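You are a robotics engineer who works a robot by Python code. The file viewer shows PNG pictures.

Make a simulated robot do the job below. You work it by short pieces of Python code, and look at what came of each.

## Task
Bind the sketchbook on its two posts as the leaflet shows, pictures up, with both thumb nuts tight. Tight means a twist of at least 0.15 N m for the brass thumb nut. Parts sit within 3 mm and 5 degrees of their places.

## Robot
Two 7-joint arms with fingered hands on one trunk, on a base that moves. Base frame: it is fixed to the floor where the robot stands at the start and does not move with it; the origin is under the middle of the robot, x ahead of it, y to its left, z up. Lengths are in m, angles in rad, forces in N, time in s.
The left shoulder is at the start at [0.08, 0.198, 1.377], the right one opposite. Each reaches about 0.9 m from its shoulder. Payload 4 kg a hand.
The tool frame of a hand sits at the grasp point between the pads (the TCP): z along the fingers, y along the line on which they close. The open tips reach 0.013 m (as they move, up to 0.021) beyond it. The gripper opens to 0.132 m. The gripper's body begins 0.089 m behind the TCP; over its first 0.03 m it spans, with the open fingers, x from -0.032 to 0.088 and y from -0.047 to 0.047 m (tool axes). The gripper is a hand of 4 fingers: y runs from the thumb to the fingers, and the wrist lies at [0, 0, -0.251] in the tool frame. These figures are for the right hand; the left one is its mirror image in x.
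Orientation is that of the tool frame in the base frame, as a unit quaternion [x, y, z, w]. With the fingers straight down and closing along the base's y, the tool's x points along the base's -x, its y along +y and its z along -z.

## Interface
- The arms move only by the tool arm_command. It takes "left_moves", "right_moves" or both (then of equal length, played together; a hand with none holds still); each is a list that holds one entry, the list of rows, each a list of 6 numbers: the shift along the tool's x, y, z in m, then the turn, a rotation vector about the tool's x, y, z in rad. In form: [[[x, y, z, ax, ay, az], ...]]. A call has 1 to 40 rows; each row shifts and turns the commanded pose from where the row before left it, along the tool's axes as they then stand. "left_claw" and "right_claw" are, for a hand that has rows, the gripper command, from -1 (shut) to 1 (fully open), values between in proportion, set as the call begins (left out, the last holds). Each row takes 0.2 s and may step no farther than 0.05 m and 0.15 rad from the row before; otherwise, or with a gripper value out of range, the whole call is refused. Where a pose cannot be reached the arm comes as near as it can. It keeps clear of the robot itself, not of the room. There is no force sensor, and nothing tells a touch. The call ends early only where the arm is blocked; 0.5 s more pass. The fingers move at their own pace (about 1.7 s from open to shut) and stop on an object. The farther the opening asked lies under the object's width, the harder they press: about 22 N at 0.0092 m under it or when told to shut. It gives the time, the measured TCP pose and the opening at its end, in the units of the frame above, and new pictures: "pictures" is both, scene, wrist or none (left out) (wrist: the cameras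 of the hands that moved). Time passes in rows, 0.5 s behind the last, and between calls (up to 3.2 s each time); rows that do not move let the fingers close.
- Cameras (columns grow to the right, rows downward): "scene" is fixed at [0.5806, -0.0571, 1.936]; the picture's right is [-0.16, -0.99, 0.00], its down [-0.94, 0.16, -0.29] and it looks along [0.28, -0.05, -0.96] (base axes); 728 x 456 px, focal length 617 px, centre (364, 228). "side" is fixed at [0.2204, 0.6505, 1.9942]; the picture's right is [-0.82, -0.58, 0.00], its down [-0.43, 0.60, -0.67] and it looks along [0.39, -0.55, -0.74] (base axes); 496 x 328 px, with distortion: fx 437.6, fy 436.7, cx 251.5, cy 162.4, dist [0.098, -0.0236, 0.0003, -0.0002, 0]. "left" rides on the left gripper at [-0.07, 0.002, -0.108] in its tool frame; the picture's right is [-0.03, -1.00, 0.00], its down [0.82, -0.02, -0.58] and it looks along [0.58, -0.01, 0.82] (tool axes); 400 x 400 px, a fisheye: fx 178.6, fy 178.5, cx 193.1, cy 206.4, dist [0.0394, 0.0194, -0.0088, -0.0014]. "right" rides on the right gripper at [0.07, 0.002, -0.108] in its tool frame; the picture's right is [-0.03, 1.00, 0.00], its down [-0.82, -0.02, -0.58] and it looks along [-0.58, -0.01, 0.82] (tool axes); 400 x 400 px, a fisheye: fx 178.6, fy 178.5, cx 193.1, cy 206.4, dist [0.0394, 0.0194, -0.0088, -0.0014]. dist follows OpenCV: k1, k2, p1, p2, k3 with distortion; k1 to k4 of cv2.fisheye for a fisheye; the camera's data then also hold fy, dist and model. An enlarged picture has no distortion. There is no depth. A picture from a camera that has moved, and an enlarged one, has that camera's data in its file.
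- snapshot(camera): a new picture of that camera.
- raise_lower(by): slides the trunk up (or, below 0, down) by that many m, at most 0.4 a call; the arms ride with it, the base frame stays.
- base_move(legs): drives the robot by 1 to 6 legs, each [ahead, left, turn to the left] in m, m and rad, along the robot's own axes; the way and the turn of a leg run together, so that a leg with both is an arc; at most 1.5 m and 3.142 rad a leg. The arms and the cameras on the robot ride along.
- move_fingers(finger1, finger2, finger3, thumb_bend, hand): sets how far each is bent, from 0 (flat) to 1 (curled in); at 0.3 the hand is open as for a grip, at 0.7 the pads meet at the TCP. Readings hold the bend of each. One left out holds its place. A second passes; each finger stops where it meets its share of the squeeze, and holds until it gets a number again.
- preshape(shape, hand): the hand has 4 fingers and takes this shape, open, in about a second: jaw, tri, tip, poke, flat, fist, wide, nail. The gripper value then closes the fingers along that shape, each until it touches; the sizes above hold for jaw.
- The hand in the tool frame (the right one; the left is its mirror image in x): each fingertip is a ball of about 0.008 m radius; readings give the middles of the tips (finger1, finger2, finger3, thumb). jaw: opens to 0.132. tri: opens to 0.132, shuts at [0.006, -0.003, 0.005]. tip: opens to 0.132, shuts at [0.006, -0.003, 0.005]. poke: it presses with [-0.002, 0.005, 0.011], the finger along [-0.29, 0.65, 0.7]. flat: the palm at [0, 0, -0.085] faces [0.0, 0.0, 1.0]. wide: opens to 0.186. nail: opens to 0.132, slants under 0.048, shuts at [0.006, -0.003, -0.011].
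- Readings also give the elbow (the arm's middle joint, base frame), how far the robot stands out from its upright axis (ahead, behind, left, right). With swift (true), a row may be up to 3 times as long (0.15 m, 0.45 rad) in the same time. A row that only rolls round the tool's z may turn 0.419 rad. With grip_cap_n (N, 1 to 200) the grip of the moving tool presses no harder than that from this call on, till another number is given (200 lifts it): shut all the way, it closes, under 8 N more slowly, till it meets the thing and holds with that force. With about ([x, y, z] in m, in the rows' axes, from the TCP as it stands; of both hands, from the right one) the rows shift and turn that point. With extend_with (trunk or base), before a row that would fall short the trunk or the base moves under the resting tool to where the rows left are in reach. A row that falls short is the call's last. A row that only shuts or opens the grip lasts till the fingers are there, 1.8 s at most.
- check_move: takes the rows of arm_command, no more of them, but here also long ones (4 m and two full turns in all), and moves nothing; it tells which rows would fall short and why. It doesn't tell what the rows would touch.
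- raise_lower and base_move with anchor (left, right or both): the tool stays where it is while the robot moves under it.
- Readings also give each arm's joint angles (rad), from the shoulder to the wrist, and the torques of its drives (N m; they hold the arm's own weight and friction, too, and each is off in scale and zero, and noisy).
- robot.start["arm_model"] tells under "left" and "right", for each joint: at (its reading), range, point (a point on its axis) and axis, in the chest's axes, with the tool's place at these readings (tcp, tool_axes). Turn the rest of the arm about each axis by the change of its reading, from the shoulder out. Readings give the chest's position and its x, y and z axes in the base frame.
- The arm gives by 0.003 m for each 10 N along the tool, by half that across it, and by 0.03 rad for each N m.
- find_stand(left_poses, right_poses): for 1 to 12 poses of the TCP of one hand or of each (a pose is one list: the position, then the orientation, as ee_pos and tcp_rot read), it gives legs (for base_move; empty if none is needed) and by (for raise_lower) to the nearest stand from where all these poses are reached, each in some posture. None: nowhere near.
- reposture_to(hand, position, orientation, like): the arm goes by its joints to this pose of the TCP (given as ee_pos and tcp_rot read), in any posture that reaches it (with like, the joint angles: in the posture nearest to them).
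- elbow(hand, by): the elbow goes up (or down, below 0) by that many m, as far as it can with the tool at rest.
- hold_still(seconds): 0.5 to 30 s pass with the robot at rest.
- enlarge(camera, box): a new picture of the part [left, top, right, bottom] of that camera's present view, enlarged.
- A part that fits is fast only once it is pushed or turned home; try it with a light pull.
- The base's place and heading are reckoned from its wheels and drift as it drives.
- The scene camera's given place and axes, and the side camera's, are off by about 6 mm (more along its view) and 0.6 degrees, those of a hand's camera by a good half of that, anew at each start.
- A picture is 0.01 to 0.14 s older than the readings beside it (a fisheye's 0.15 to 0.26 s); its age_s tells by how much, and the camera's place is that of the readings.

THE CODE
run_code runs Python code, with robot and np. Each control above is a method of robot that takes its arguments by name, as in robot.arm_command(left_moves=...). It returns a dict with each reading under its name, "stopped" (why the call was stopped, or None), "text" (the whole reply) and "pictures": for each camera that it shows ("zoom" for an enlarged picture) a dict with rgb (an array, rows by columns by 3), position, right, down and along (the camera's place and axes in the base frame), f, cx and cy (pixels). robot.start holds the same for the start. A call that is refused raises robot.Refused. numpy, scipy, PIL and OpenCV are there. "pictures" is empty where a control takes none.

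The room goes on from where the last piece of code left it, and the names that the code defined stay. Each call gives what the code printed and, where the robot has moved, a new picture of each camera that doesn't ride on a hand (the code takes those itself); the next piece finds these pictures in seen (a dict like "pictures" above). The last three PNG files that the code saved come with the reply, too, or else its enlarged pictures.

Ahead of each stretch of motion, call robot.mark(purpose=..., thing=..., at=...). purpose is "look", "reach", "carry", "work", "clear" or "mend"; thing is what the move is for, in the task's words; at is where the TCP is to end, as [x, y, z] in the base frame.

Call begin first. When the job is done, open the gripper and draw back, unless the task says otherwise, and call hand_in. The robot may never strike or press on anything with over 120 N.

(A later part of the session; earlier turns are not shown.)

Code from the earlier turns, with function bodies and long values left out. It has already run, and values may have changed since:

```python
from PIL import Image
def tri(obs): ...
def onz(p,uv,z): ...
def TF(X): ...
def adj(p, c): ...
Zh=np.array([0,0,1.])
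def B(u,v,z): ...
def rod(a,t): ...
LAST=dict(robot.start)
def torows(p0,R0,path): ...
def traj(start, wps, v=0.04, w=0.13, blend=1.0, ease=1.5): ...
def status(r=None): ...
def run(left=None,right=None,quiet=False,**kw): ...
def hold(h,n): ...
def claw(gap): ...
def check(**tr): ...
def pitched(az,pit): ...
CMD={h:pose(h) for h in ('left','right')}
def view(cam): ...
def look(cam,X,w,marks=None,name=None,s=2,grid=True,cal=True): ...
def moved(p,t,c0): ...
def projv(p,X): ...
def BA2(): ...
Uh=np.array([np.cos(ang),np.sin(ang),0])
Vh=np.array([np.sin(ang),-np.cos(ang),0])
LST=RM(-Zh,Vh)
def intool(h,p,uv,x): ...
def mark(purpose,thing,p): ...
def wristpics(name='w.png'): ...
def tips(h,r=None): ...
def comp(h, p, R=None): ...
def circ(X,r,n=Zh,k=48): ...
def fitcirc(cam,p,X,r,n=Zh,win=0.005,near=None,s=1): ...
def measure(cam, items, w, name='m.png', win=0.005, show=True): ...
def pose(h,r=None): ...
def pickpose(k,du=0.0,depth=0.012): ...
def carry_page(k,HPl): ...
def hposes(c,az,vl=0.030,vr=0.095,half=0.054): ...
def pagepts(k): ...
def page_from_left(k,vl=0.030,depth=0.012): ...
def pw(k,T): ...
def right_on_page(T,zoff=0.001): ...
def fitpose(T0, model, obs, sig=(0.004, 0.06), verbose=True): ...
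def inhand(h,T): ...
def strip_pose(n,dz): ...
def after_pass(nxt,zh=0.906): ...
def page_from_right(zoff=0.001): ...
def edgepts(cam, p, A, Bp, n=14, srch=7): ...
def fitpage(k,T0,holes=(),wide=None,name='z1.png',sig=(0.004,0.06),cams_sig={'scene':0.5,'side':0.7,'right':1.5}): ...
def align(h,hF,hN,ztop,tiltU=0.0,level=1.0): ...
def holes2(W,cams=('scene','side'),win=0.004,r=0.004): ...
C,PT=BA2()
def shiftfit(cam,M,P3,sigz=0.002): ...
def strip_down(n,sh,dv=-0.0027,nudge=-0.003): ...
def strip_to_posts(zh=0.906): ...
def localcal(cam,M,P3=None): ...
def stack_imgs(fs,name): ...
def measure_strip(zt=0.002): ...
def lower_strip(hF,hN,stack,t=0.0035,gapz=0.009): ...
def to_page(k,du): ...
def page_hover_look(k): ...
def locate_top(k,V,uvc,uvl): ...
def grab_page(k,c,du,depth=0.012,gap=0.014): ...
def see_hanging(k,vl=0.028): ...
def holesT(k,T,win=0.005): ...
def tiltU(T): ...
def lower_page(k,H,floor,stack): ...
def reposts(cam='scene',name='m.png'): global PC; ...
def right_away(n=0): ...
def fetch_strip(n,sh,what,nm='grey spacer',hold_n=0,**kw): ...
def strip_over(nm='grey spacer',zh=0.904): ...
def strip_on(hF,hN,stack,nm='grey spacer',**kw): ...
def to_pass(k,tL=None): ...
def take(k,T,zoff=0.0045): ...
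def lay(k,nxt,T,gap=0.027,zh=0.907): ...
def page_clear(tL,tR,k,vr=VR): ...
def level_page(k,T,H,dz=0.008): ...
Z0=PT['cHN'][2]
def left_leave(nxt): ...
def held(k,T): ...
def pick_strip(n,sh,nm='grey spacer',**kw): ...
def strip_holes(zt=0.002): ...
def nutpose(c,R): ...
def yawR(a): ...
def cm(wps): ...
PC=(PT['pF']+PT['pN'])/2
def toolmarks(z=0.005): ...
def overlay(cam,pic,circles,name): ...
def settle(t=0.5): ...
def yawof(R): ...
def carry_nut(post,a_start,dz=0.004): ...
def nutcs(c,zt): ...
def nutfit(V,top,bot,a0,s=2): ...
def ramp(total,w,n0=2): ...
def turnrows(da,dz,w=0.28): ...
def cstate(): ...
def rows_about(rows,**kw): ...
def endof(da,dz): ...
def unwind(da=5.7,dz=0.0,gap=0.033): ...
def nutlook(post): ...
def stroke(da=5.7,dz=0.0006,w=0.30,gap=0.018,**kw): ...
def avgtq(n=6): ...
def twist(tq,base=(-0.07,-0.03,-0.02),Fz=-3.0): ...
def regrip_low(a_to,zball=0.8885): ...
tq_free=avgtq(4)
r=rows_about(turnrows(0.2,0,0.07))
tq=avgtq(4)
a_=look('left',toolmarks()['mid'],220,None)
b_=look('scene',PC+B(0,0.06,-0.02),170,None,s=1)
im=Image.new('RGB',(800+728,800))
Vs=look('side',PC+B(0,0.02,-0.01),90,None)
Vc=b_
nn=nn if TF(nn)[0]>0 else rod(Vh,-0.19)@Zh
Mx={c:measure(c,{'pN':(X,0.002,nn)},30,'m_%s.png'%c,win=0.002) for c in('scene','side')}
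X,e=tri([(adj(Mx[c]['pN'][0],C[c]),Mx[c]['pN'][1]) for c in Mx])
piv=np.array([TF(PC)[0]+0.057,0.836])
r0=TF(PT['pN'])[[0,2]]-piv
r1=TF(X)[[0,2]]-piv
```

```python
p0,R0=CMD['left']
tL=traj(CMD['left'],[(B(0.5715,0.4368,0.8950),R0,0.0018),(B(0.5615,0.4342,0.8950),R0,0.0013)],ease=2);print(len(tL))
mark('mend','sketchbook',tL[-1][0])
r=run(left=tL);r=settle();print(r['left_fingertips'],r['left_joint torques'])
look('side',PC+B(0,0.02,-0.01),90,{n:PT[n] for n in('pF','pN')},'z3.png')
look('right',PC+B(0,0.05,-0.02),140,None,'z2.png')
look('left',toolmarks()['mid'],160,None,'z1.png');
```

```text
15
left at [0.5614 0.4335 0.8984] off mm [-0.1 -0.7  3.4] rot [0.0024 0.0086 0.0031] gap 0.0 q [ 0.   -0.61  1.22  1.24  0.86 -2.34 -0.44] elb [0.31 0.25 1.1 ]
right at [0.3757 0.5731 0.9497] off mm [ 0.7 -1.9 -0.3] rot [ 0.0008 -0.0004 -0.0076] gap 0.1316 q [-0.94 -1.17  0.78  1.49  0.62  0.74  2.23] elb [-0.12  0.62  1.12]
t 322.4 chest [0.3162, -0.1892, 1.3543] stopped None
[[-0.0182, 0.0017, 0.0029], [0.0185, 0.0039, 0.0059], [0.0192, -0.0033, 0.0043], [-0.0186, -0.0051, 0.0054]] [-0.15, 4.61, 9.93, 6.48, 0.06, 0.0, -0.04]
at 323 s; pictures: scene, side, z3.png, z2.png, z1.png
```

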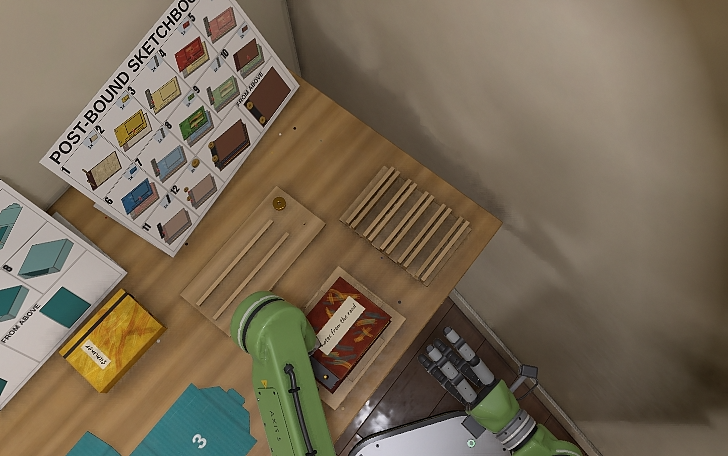

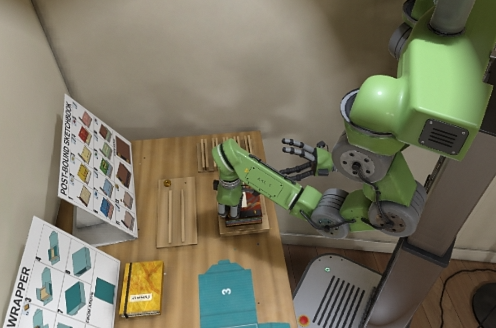

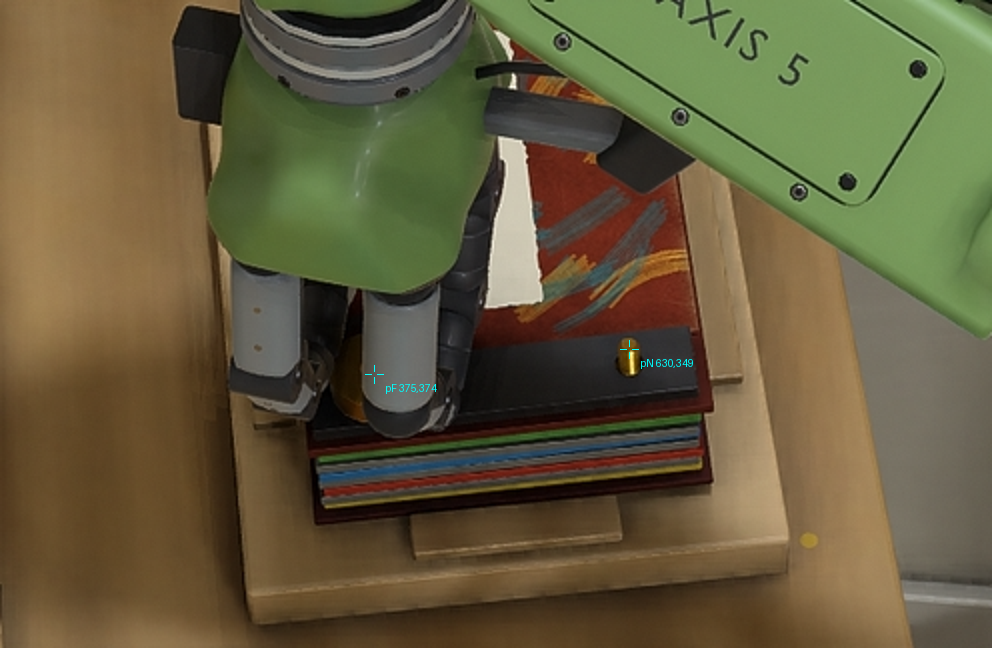

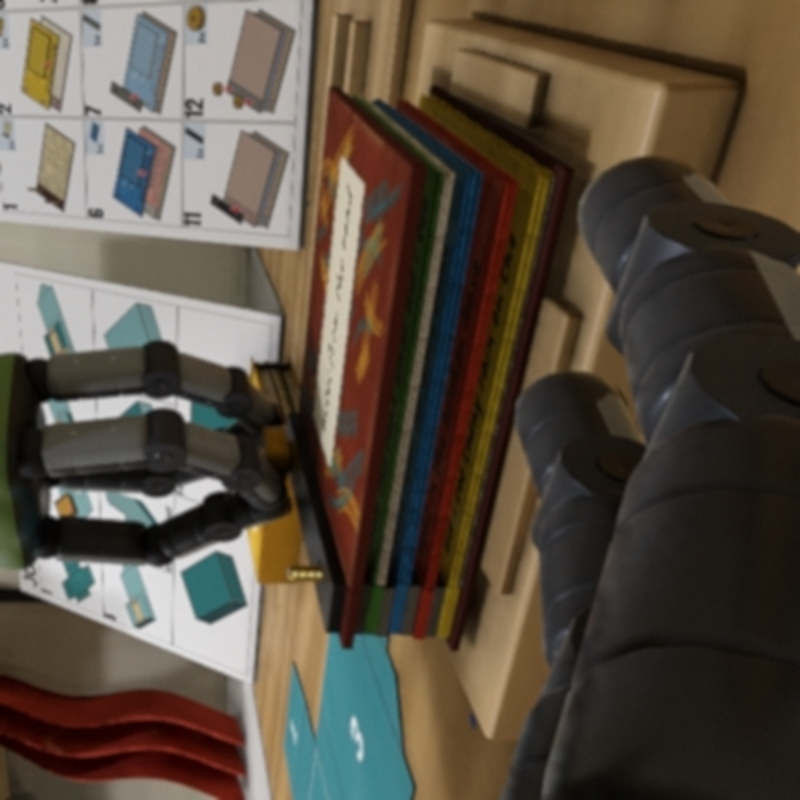

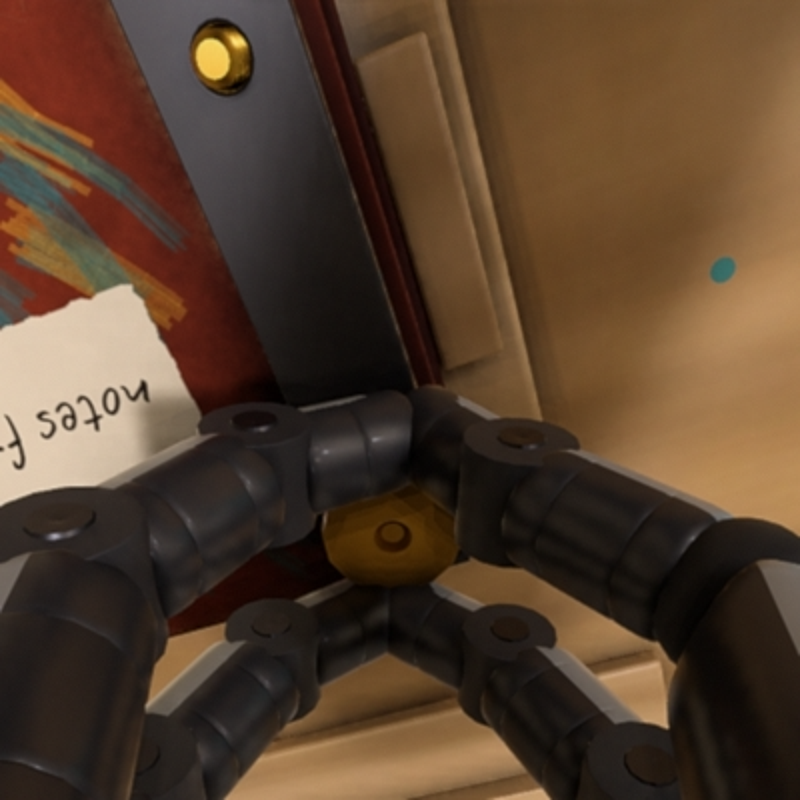

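```python
RN2=yawR(-2.83)
def swingpath(wps,a0,a1,v=0.028,lead=1,tail=2,ease=2.5):
    p0,R0=CMD['left']
    cs=traj((p0,LST),[(w[0],LST)+tuple(w[1:]) for w in wps],v=v,ease=ease)
    n=len(cs);t=np.clip((np.arange(1,n+1)-lead)/(n-lead-tail+1),0,1);w=np.cumsum(np.minimum(1,np.minimum(t,1-t)*5));w/=w[-1]
    return [(c[0],yawR(a0+(a1-a0)*k)) for c,k in zip(cs,w)]
g=nutpose(PT['nF']+0.02*Zh,RN2)[0]-B(0,0,0.002);p0=CMD['left'][0];u,v,z=TF(p0)
tL=swingpath([(B(u,v,0.915),0.012),(B(0.66,0.53,0.925),),(g+B(-0.004,-0.004,0.018),),(g,0.01)],yawof(CMD['left'][1]),-2.83,lead=3)
rows=np.array(torows(*CMD['left'],tL));print(len(tL),np.linalg.norm(rows[:,:3],axis=1).round(3),rows[:,5].round(2),check(left=tL+[(tL[-1][0]-0.024*Zh,tL[-1][1])]))
print(TF(tL[-1][0]))
```

```text
16 [0.003 0.006 0.011 0.019 0.026 0.027 0.027 0.027 0.026 0.027 0.027 0.025 0.019 0.012 0.006 0.002] [-0.    0.    0.   -0.14 -0.28 -0.33 -0.33 -0.33 -0.33 -0.33 -0.33 -0.33 -0.28 -0.14  0.    0.  ] every row is in reach
left 
[0.747  0.6176 0.8618]
at 323 s; pictures: scene, side
```

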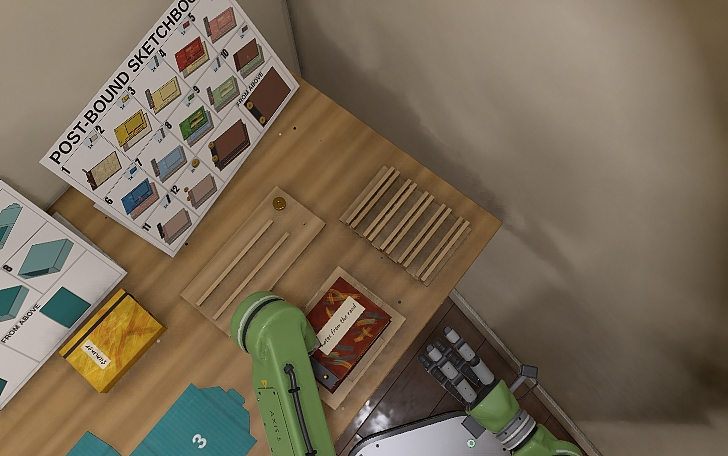

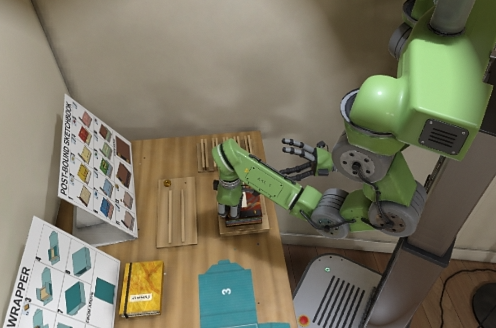

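```python
sc_,sd_=seen['scene'],seen['side']
Lb,e1=tri([(adj(sc_,C['scene']),np.array([175,256.])),(adj(sd_,C['side']),np.array([137,238.]))]);Lt,e2=tri([(adj(sc_,C['scene']),np.array([40,161.])),(adj(sd_,C['side']),np.array([60,196.]))])
Lb2=onz(adj(sc_,C['scene']),np.array([299,88.]),Lb[2]);print(TF(Lb),e1,TF(Lt),e2,TF(Lb2))
nL=np.cross(Lb2-Lb,Lt-Lb);nL/=np.linalg.norm(nL);nL*=-np.sign(nL@Uh)
cl_=[round(float((p+R@np.array([-0.09,0,-0.1])-Lb)@nL),3) for p,R in tL+[(tL[-1][0]-0.024*Zh,tL[-1][1])]];print(cl_)
assert min(cl_)>0.03
mark('reach','brass thumb nut',tL[-1][0])
r=run(left=tL,left_claw=claw(0.030),swift=True,quiet=True);r=settle();status()
Vn=look('left',PT['nF'],45,None,'z1.png')
look('side',PC+B(0,0.0,-0.01),70,{n:PT[n] for n in('pF','pN')},'z3.png')
look('right',PC-0.008*Zh,50,None,'z2.png');
```

```text
[0.8564 0.4279 0.8175] [0.0007, 0.0007] [1.0016 0.4084 1.0829] [0.0026, 0.0026] [0.901  0.8391 0.8175]
[0.415, 0.418, 0.416, 0.413, 0.403, 0.386, 0.36, 0.326, 0.285, 0.241, 0.197, 0.157, 0.13, 0.116, 0.112, 0.111, 0.099]
left at [0.7475 0.6169 0.8664] off mm [ 0.4 -0.7  4.6] rot [-0.0035 -0.0028  0.0007] gap 0.0284 q [-0.07  0.93  0.28  0.11  0.46 -1.57  2.41] elb [0.52 0.43 1.23]
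right at [0.3761 0.5726 0.9502] off mm [ 1.1 -2.4  0.2] rot [ 0.0008 -0.0017 -0.0076] gap 0.1316 q [-0.94 -1.18  0.78  1.49  0.63  0.75  2.23] elb [-0.12  0.61  1.12]
t 327.0 chest [0.318, -0.1895, 1.3548] stopped None
at 327 s; pictures: scene, side, z1.png, z3.png, z2.png
```

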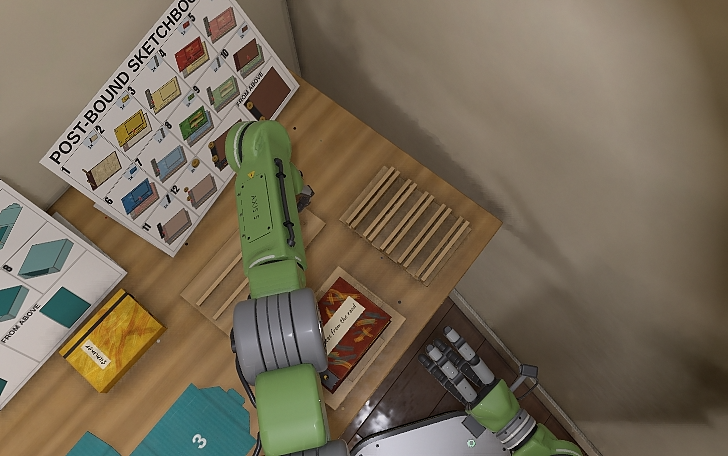

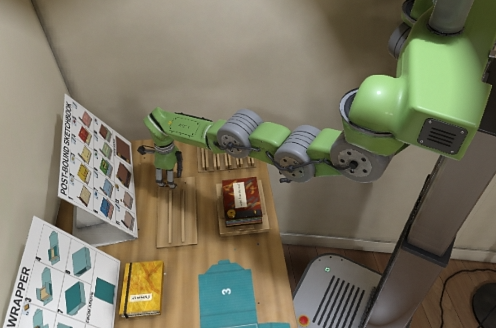

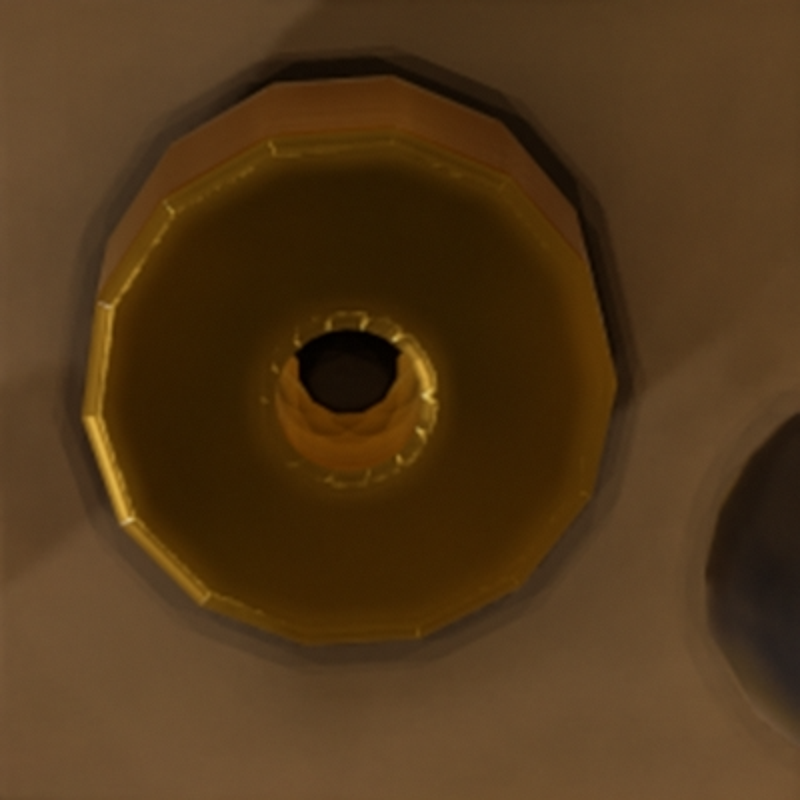

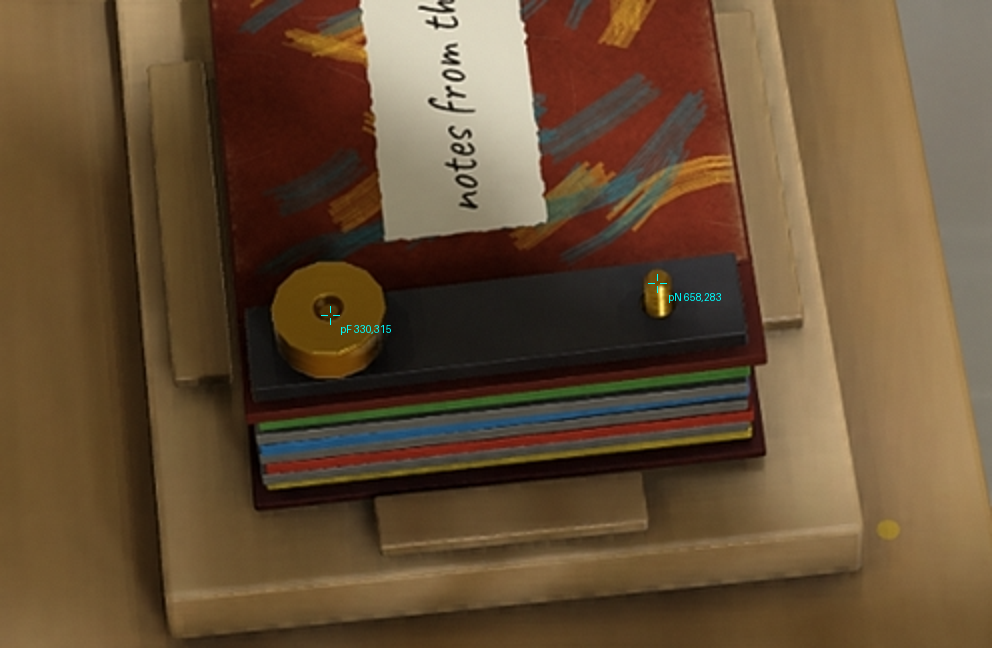

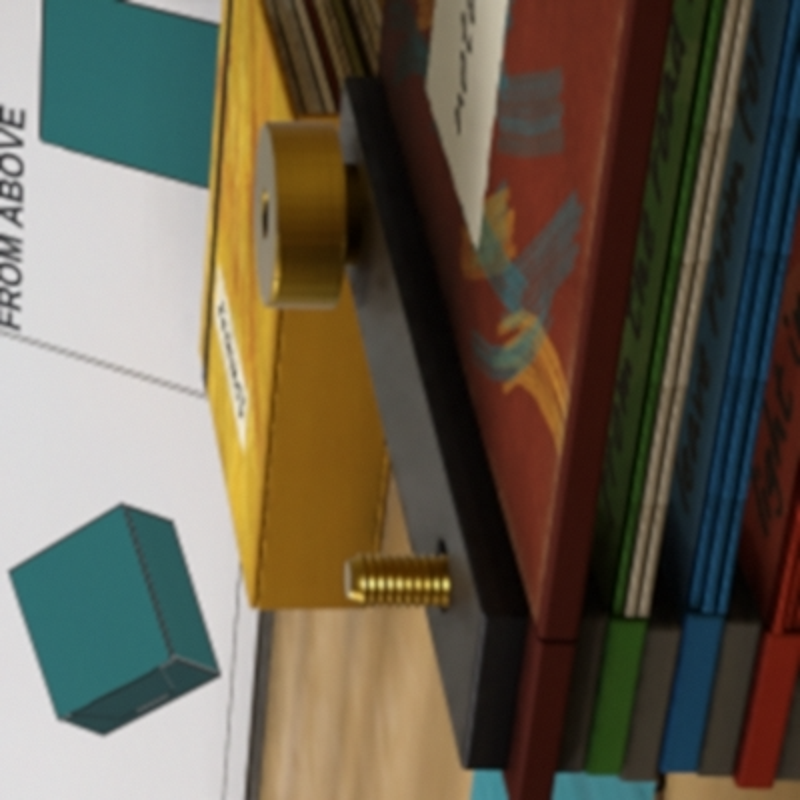

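```python
q=adj(Vn,C['left']);c2=onz(q,np.array([348,401])/2,0.8389);p,R=pose('left');print(TF(c2),TF(PT['nF']),R.T@(c2-p))
cn=c2+R@np.array([0.0012,-0.0006,0]);cn[2]=0.8368
NX0=np.array([-0.018,0,0.005])
g=comp('left',cn-RN2@NX0,RN2)
tL=traj(CMD['left'],[(g[0]+0.012*Zh,g[1],0.01),(g[0],g[1],0.004)],ease=1)
print(check(left=tL));tq0=LAST['left_joint torques']
mark('reach','brass thumb nut',cn-RN2@NX0)
r=run(left=tL,left_claw=claw(0.031),quiet=True);r=settle();status();print(tq0,r['left_joint torques'],r['left_fingertips'])
Va=look('left',toolmarks()['mid'],90,None,'z1.png')
look('side',toolmarks()['mid'],45,None,'z2.png');
```

```text
[0.7658 0.6216 0.8389] [0.7644 0.6235 0.8388] [-0.0188  0.0011  0.0276]
every row is in reach
left 
left at [0.7463 0.6173 0.8418] off mm [-0.6  0.3  4.6] rot [-0.002  -0.0004  0.0014] gap 0.0302 q [-0.07  1.09 -0.09  0.28  0.45 -1.52  2.39] elb [0.53 0.44 1.22]
right at [0.3759 0.5724 0.9503] off mm [ 0.9 -2.6  0.3] rot [ 0.0021 -0.001  -0.0069] gap 0.1316 q [-0.94 -1.18  0.78  1.49  0.63  0.74  2.23] elb [-0.12  0.61  1.12]
t 329.1 chest [0.3179, -0.1898, 1.354] stopped None
[0.03, 19.17, 11.98, 6.04, -0.1, 0.05, 0.04] [-0.1, 17.65, 9.92, 5.38, 0.1, 0.21, 0.01] [[-0.0182, 0.0229, 0.0049], [0.0176, 0.0242, 0.004], [0.0182, -0.0231, 0.006], [-0.0188, -0.0246, 0.0064]]
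at 329 s; pictures: scene, side, z1.png, z2.png
```

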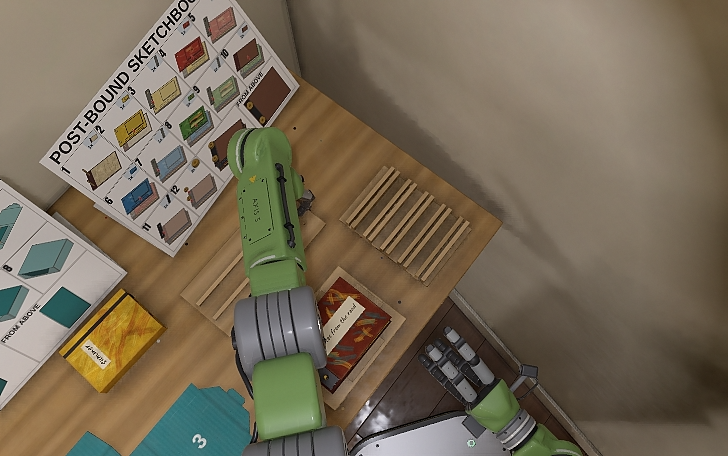

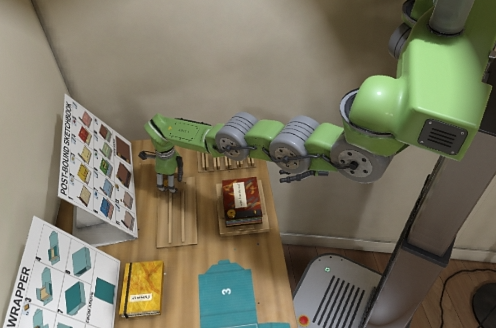

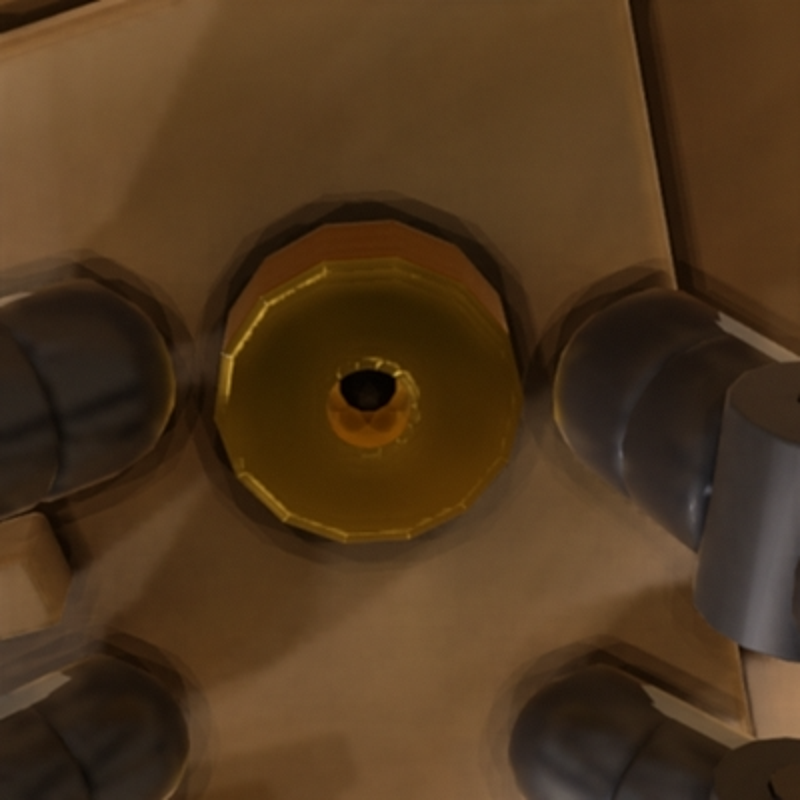

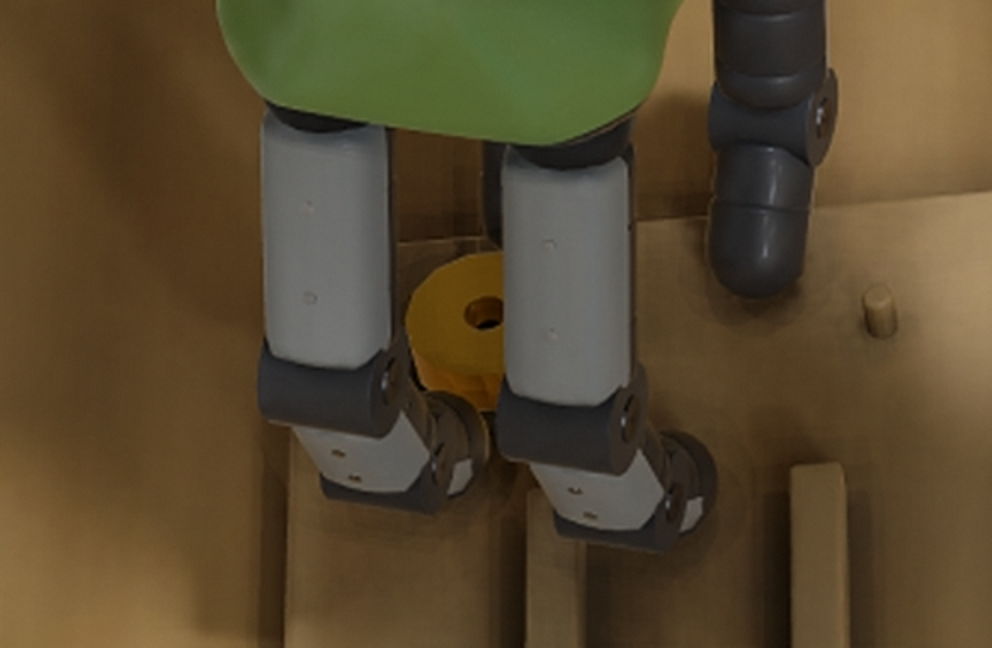

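```python
p0,R0=CMD['left'];p1=p0+R0@np.array([0.0013,-0.0002,-0.0004])
mark('reach','brass thumb nut',pose('left')[0]+p1-p0)
r=run(left=[(p1,R0)],quiet=True)
mark('carry','brass thumb nut',pose('left')[0]+0.014*Zh)
r=run(left=hold('left',3),left_claw=claw(0.016),grip_cap_n=12,quiet=True);print(r['clock'],r['left_fingertips'])
Va=look('left',toolmarks()['mid'],90,None)
assert abs(r['left_fingertips'][0][1]-r['left_fingertips'][3][1]-0.036)<0.003
r=run(left=traj(CMD['left'],[(CMD['left'][0]+0.014*Zh,CMD['left'][1])],v=0.005,ease=1));print(r['left_fingertips'],r['left_joint torques'])
Vc=look('left',toolmarks()['mid'],90,None)
Image.fromarray(np.hstack([np.array(Va['im']),np.array(Vc['im'])])).save('z1.png')
Mp=measure('side',{'pN':(PT['pN'],0.002)},30,'m.png',win=0.002)
print('pN by side',(TF(onz(adj(Mp['pN'][0],C['side']),Mp['pN'][1],PT['pN'][2])-PT['pN'])*1000).round(2))
```

```text
331.0 [[-0.018, 0.0184, 0.0039], [0.0176, 0.0077, 0.0019], [0.0179, -0.0053, 0.0012], [-0.0195, -0.0165, 0.0047]]
left at [0.7455 0.6156 0.8549] off mm [-0.1 -1.2  3.3] rot [ 0.0004 -0.002   0.0014] gap 0.0171 q [-0.07  0.92  0.09  0.38  0.51 -1.67  2.45] elb [0.52 0.43 1.2 ]
right at [0.3763 0.5726 0.9502] off mm [ 1.3 -2.4  0.2] rot [ 0.0008 -0.0017 -0.0076] gap 0.1316 q [-0.94 -1.18  0.78  1.49  0.63  0.75  2.23] elb [-0.12  0.62  1.12]
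t 332.3 chest [0.318, -0.1898, 1.3551] stopped None
[[-0.018, 0.0184, 0.0039], [0.0186, 0.012, 0.0036], [0.0178, -0.0094, 0.003], [-0.0195, -0.0165, 0.0047]] [0.49, 19.22, 11.28, 6.86, -0.04, 0.05, -0.02]
pN by side [ 1.06 -1.83  0.  ]
at 332 s; pictures: scene, side, z1.png, m.png
```

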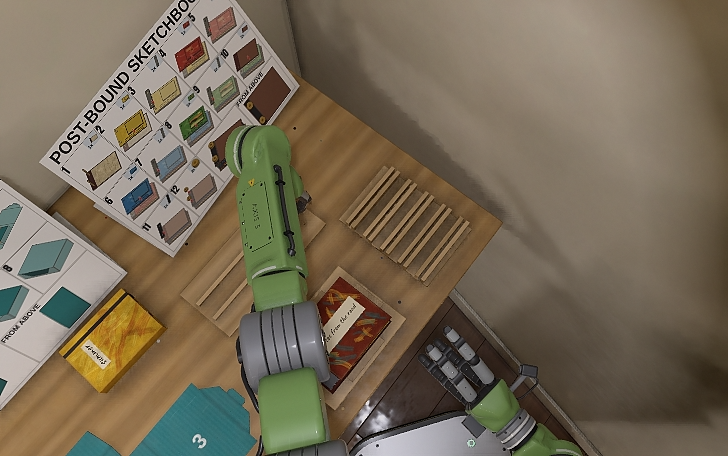

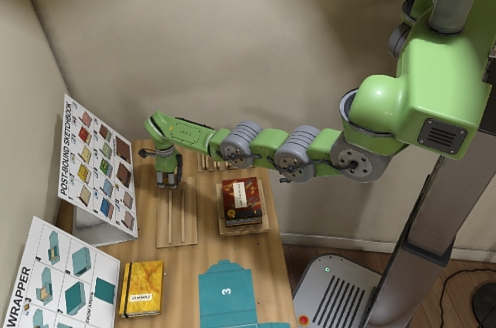

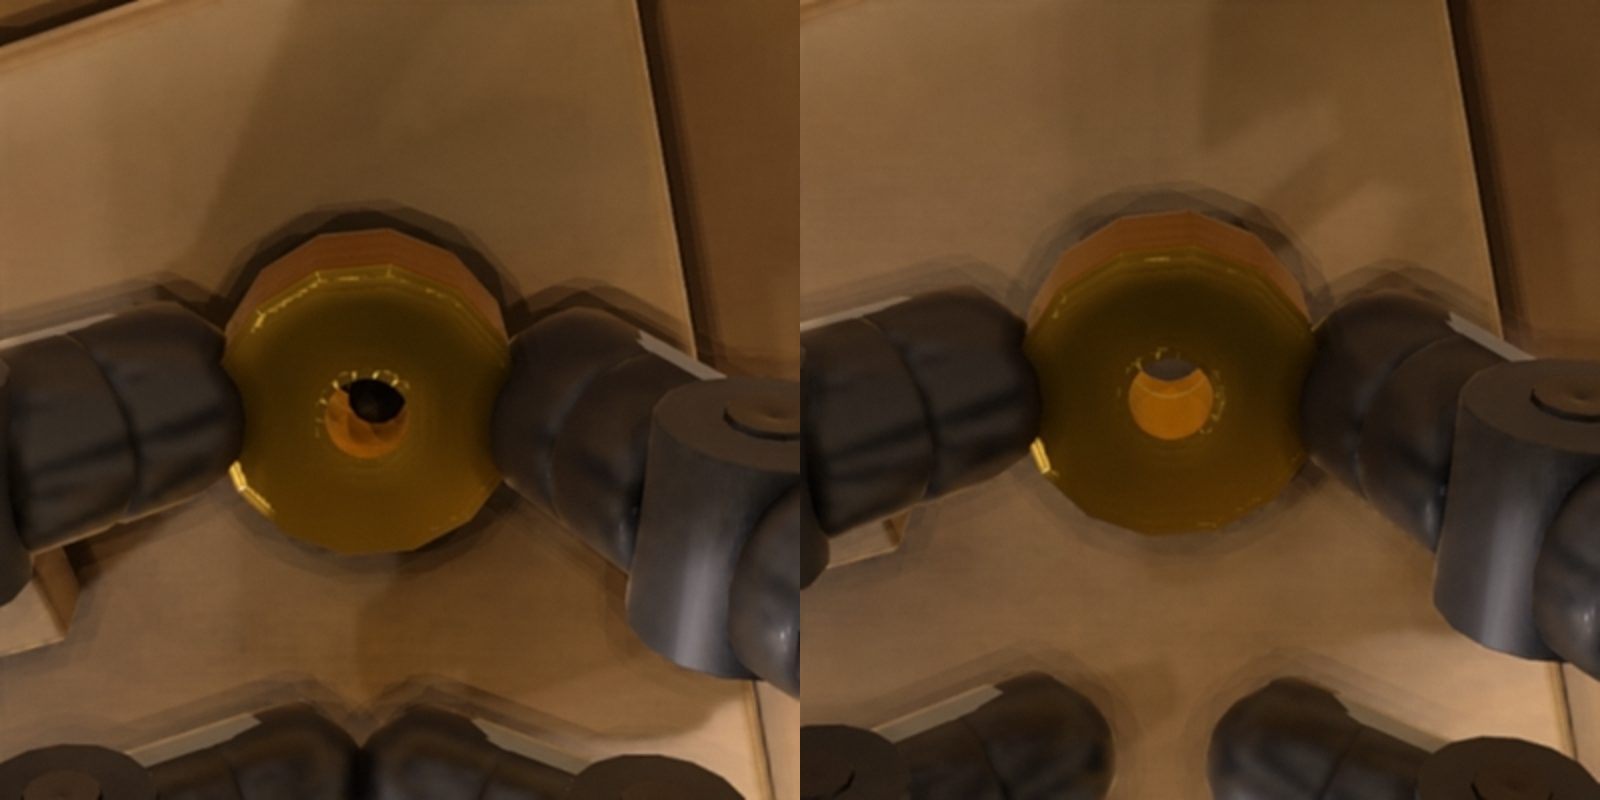

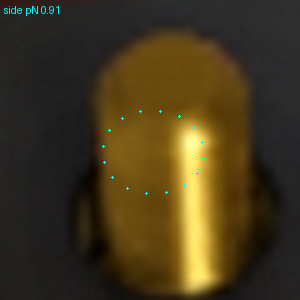

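```python
Mp=measure('side',{'pN':(PT['pN']+B(0.0002,0.0015,0),0.002)},30,'m.png',win=0.0007)
Xn=onz(adj(Mp['pN'][0],C['side']),Mp['pN'][1],PT['pN'][2]);print('pN by side',(TF(Xn-PT['pN'])*1000).round(2))
Mf=measure('side',{'nF':(PT['pF']+B(0,0.0,0.0018),0.0033)},30,'m2.png',win=0.002)
print('nut F by side',(TF(onz(adj(Mf['nF'][0],C['side']),Mf['nF'][1],0.8933)-PT['pF'])*1000).round(2))
stack_imgs(['m.png','m2.png'],'m.png')
look('scene',PC+B(0,0.04,-0.02),130,{n:PT[n] for n in('pF','pN')},'z1.png');
```

```text
pN by side [-0.09  1.82  0.  ]
nut F by side [0.28 0.69 1.9 ]
at 332 s; pictures: z1.png
```

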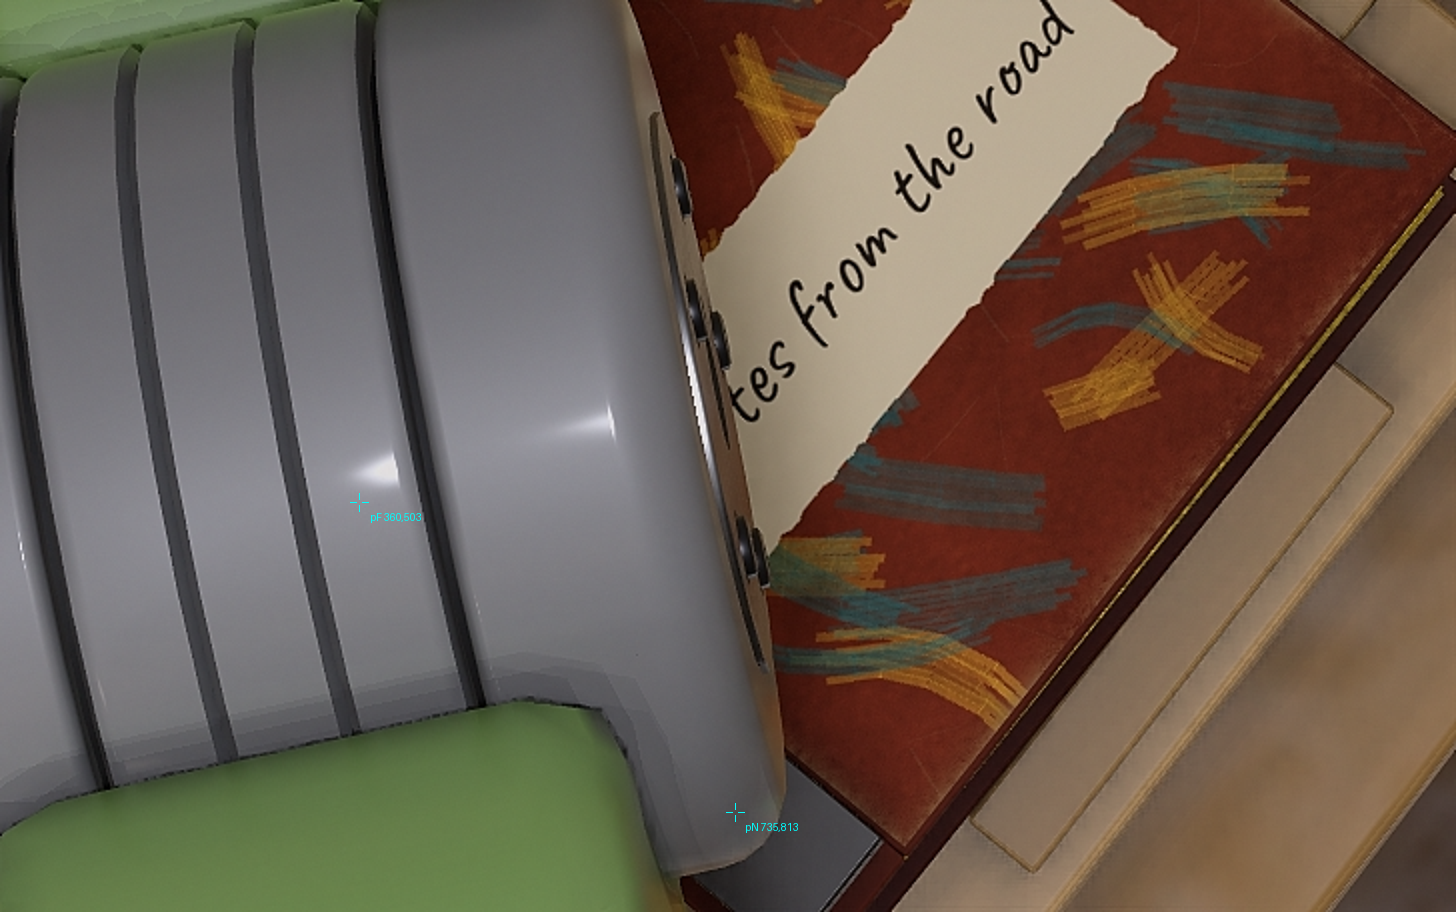

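```python
PT['pN']=Xn;PT['pF']=PT['pF']+B(0.0002,0.0007,0);PC=(PT['pF']+PT['pN'])/2
NX=np.array([-0.0183,0.0,0.005])
A0=-2.83
p0,R0=CMD['left'];u,v,z=TF(p0)
ce=PT['pN']+(0.004+0.010)*Zh+B(-0.0007,0.001,-0.0028)
e_=nutpose(ce,RN2)[0];ue,ve,ze=TF(e_)
tL=traj(CMD['left'],[(B(u-0.012,v-0.01,0.895),RN2,0.02),(B((u+ue)/2,(v+ve)/2+0.01,0.935),RN2),(B(ue+0.004,ve+0.004,ze+0.016),RN2),(e_,RN2,0.007)],v=0.036,ease=2.5)
print(len(tL),cm(tL[::2]+[nutpose(ce-0.015*Zh,yawR(a)) for a in np.linspace(A0,2.87,16)]))
mark('carry','brass thumb nut',tL[-1][0])
r=run(left=tL,quiet=True);r=settle();status();cstate()
VL=look('left',toolmarks()['mid'],110,None,'z1.png')
VRr=look('right',PT['pN']+0.005*Zh,36,None,'z2.png')
VS=look('side',PT['pN']+0.01*Zh,22,None);overlay('side',VS,nutcs(PT['pN'],0.908),'z3.png')
```

```text
17 every row is in reach
left 
left at [0.471  0.4294 0.91  ] off mm [-0.  -1.1  2.3] rot [-0.0007 -0.0063  0.0007] gap 0.0168 q [-0.19 -0.96  1.33  1.45  0.83 -2.29  2.9 ] elb [0.26 0.21 1.12]
right at [0.3762 0.5722 0.9502] off mm [ 1.2 -2.8  0.2] rot [-0.0004 -0.001  -0.0082] gap 0.1316 q [-0.94 -1.11  0.68  1.53  0.64  0.74  2.22] elb [-0.12  0.62  1.12]
t 337.3 chest [0.3147, -0.1907, 1.3615] stopped None
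t 337.3 pinch at [0.4885 0.435  0.9051] cmd [0.4885 0.436  0.9027] yaw -2.829 -2.83 q7 2.904 tq [0.08, 1.27, 8.56, 6.37, -0.08, 0.04, -0.05] tips [0.0191, 0.0154, -0.014, -0.0163]
at 337 s; pictures: scene, side, z1.png, z2.png, z3.png
```

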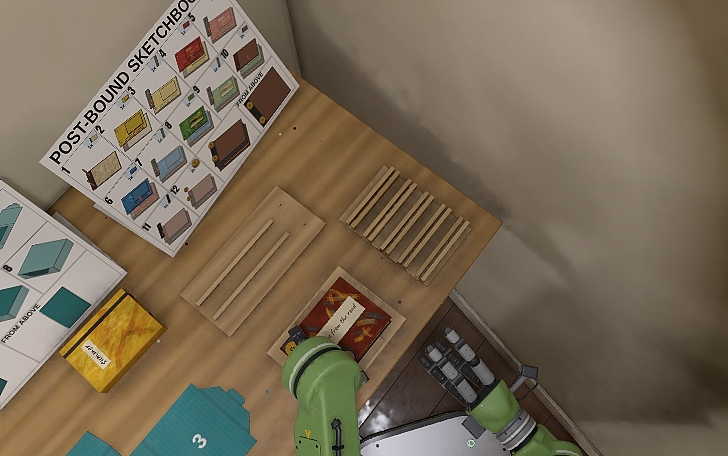

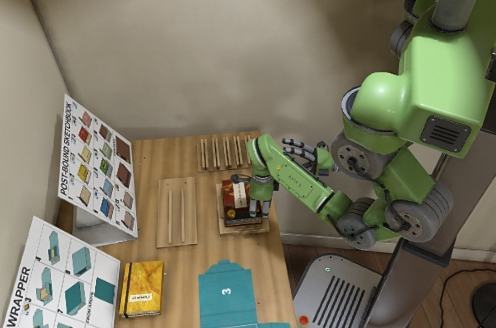

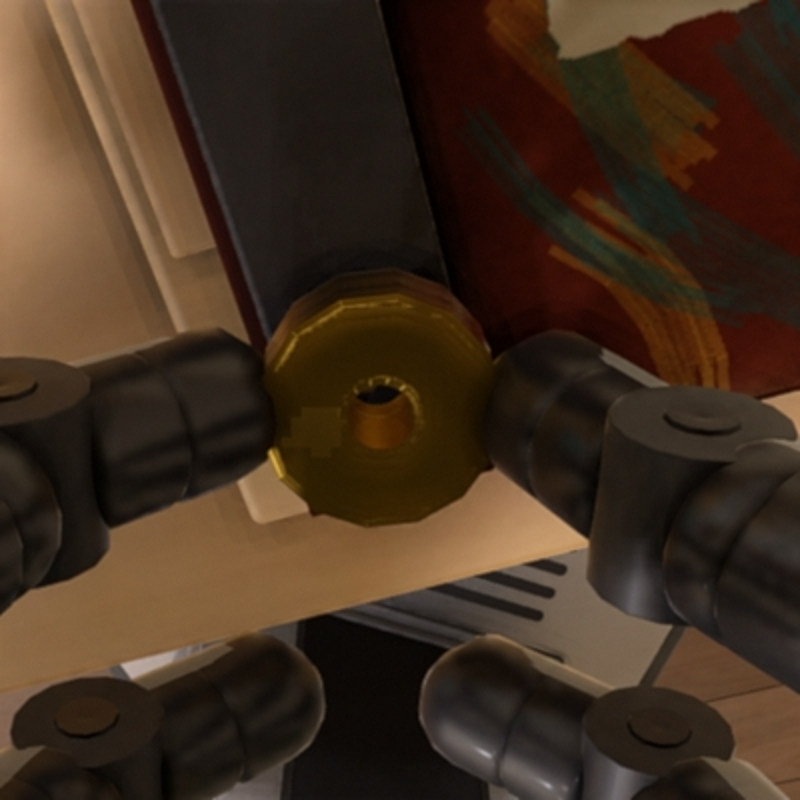

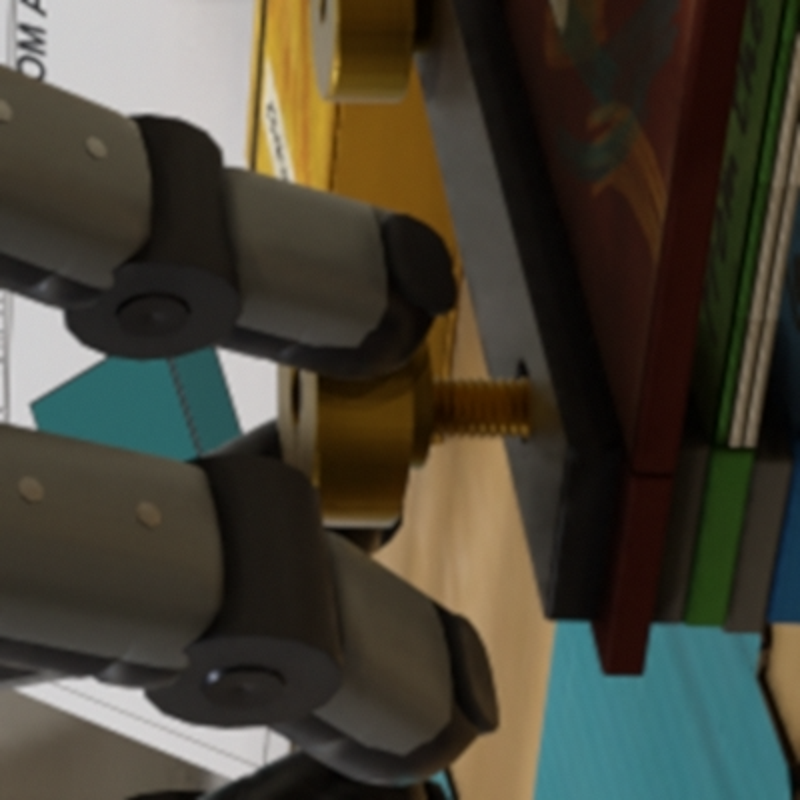

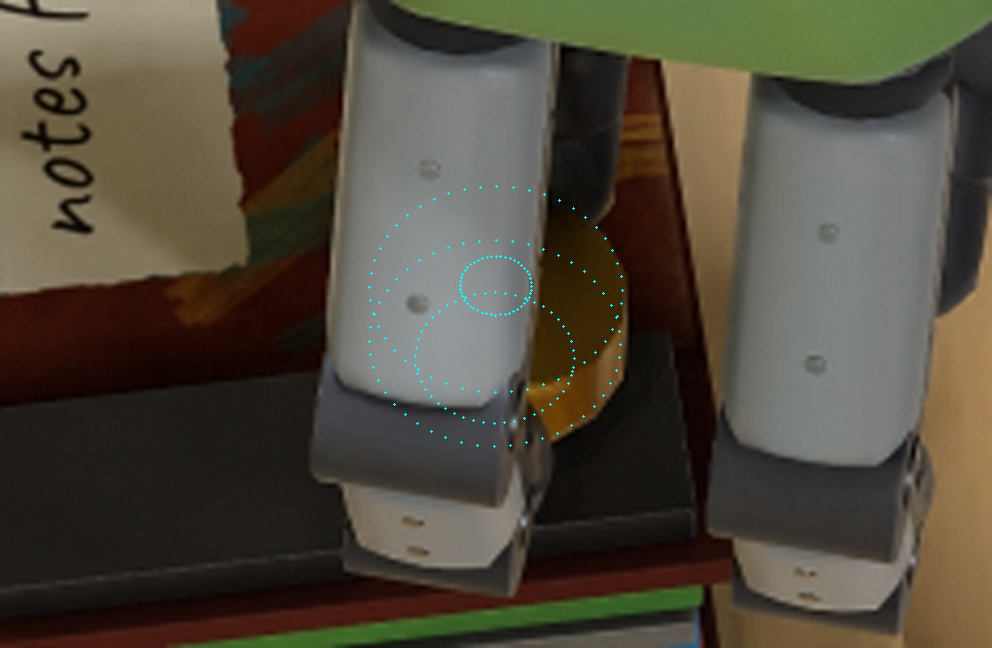

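```python
look('right',B(0.467,0.52,0.84),50,{'a':B(0.4684,0.53,Z0),'b':B(0.4684,0.53,Z0-0.004)},'z1.png')
look('right',B(0.475,0.575,0.845),50,{'a':B(0.4684,0.579,Z0),'b':B(0.4684,0.579,Z0-0.004)},'z2.png')
look('scene',B(0.49,0.53,0.85),110,None,'z3.png');
```

```text
at 337 s; pictures: z1.png, z2.png, z3.png
```

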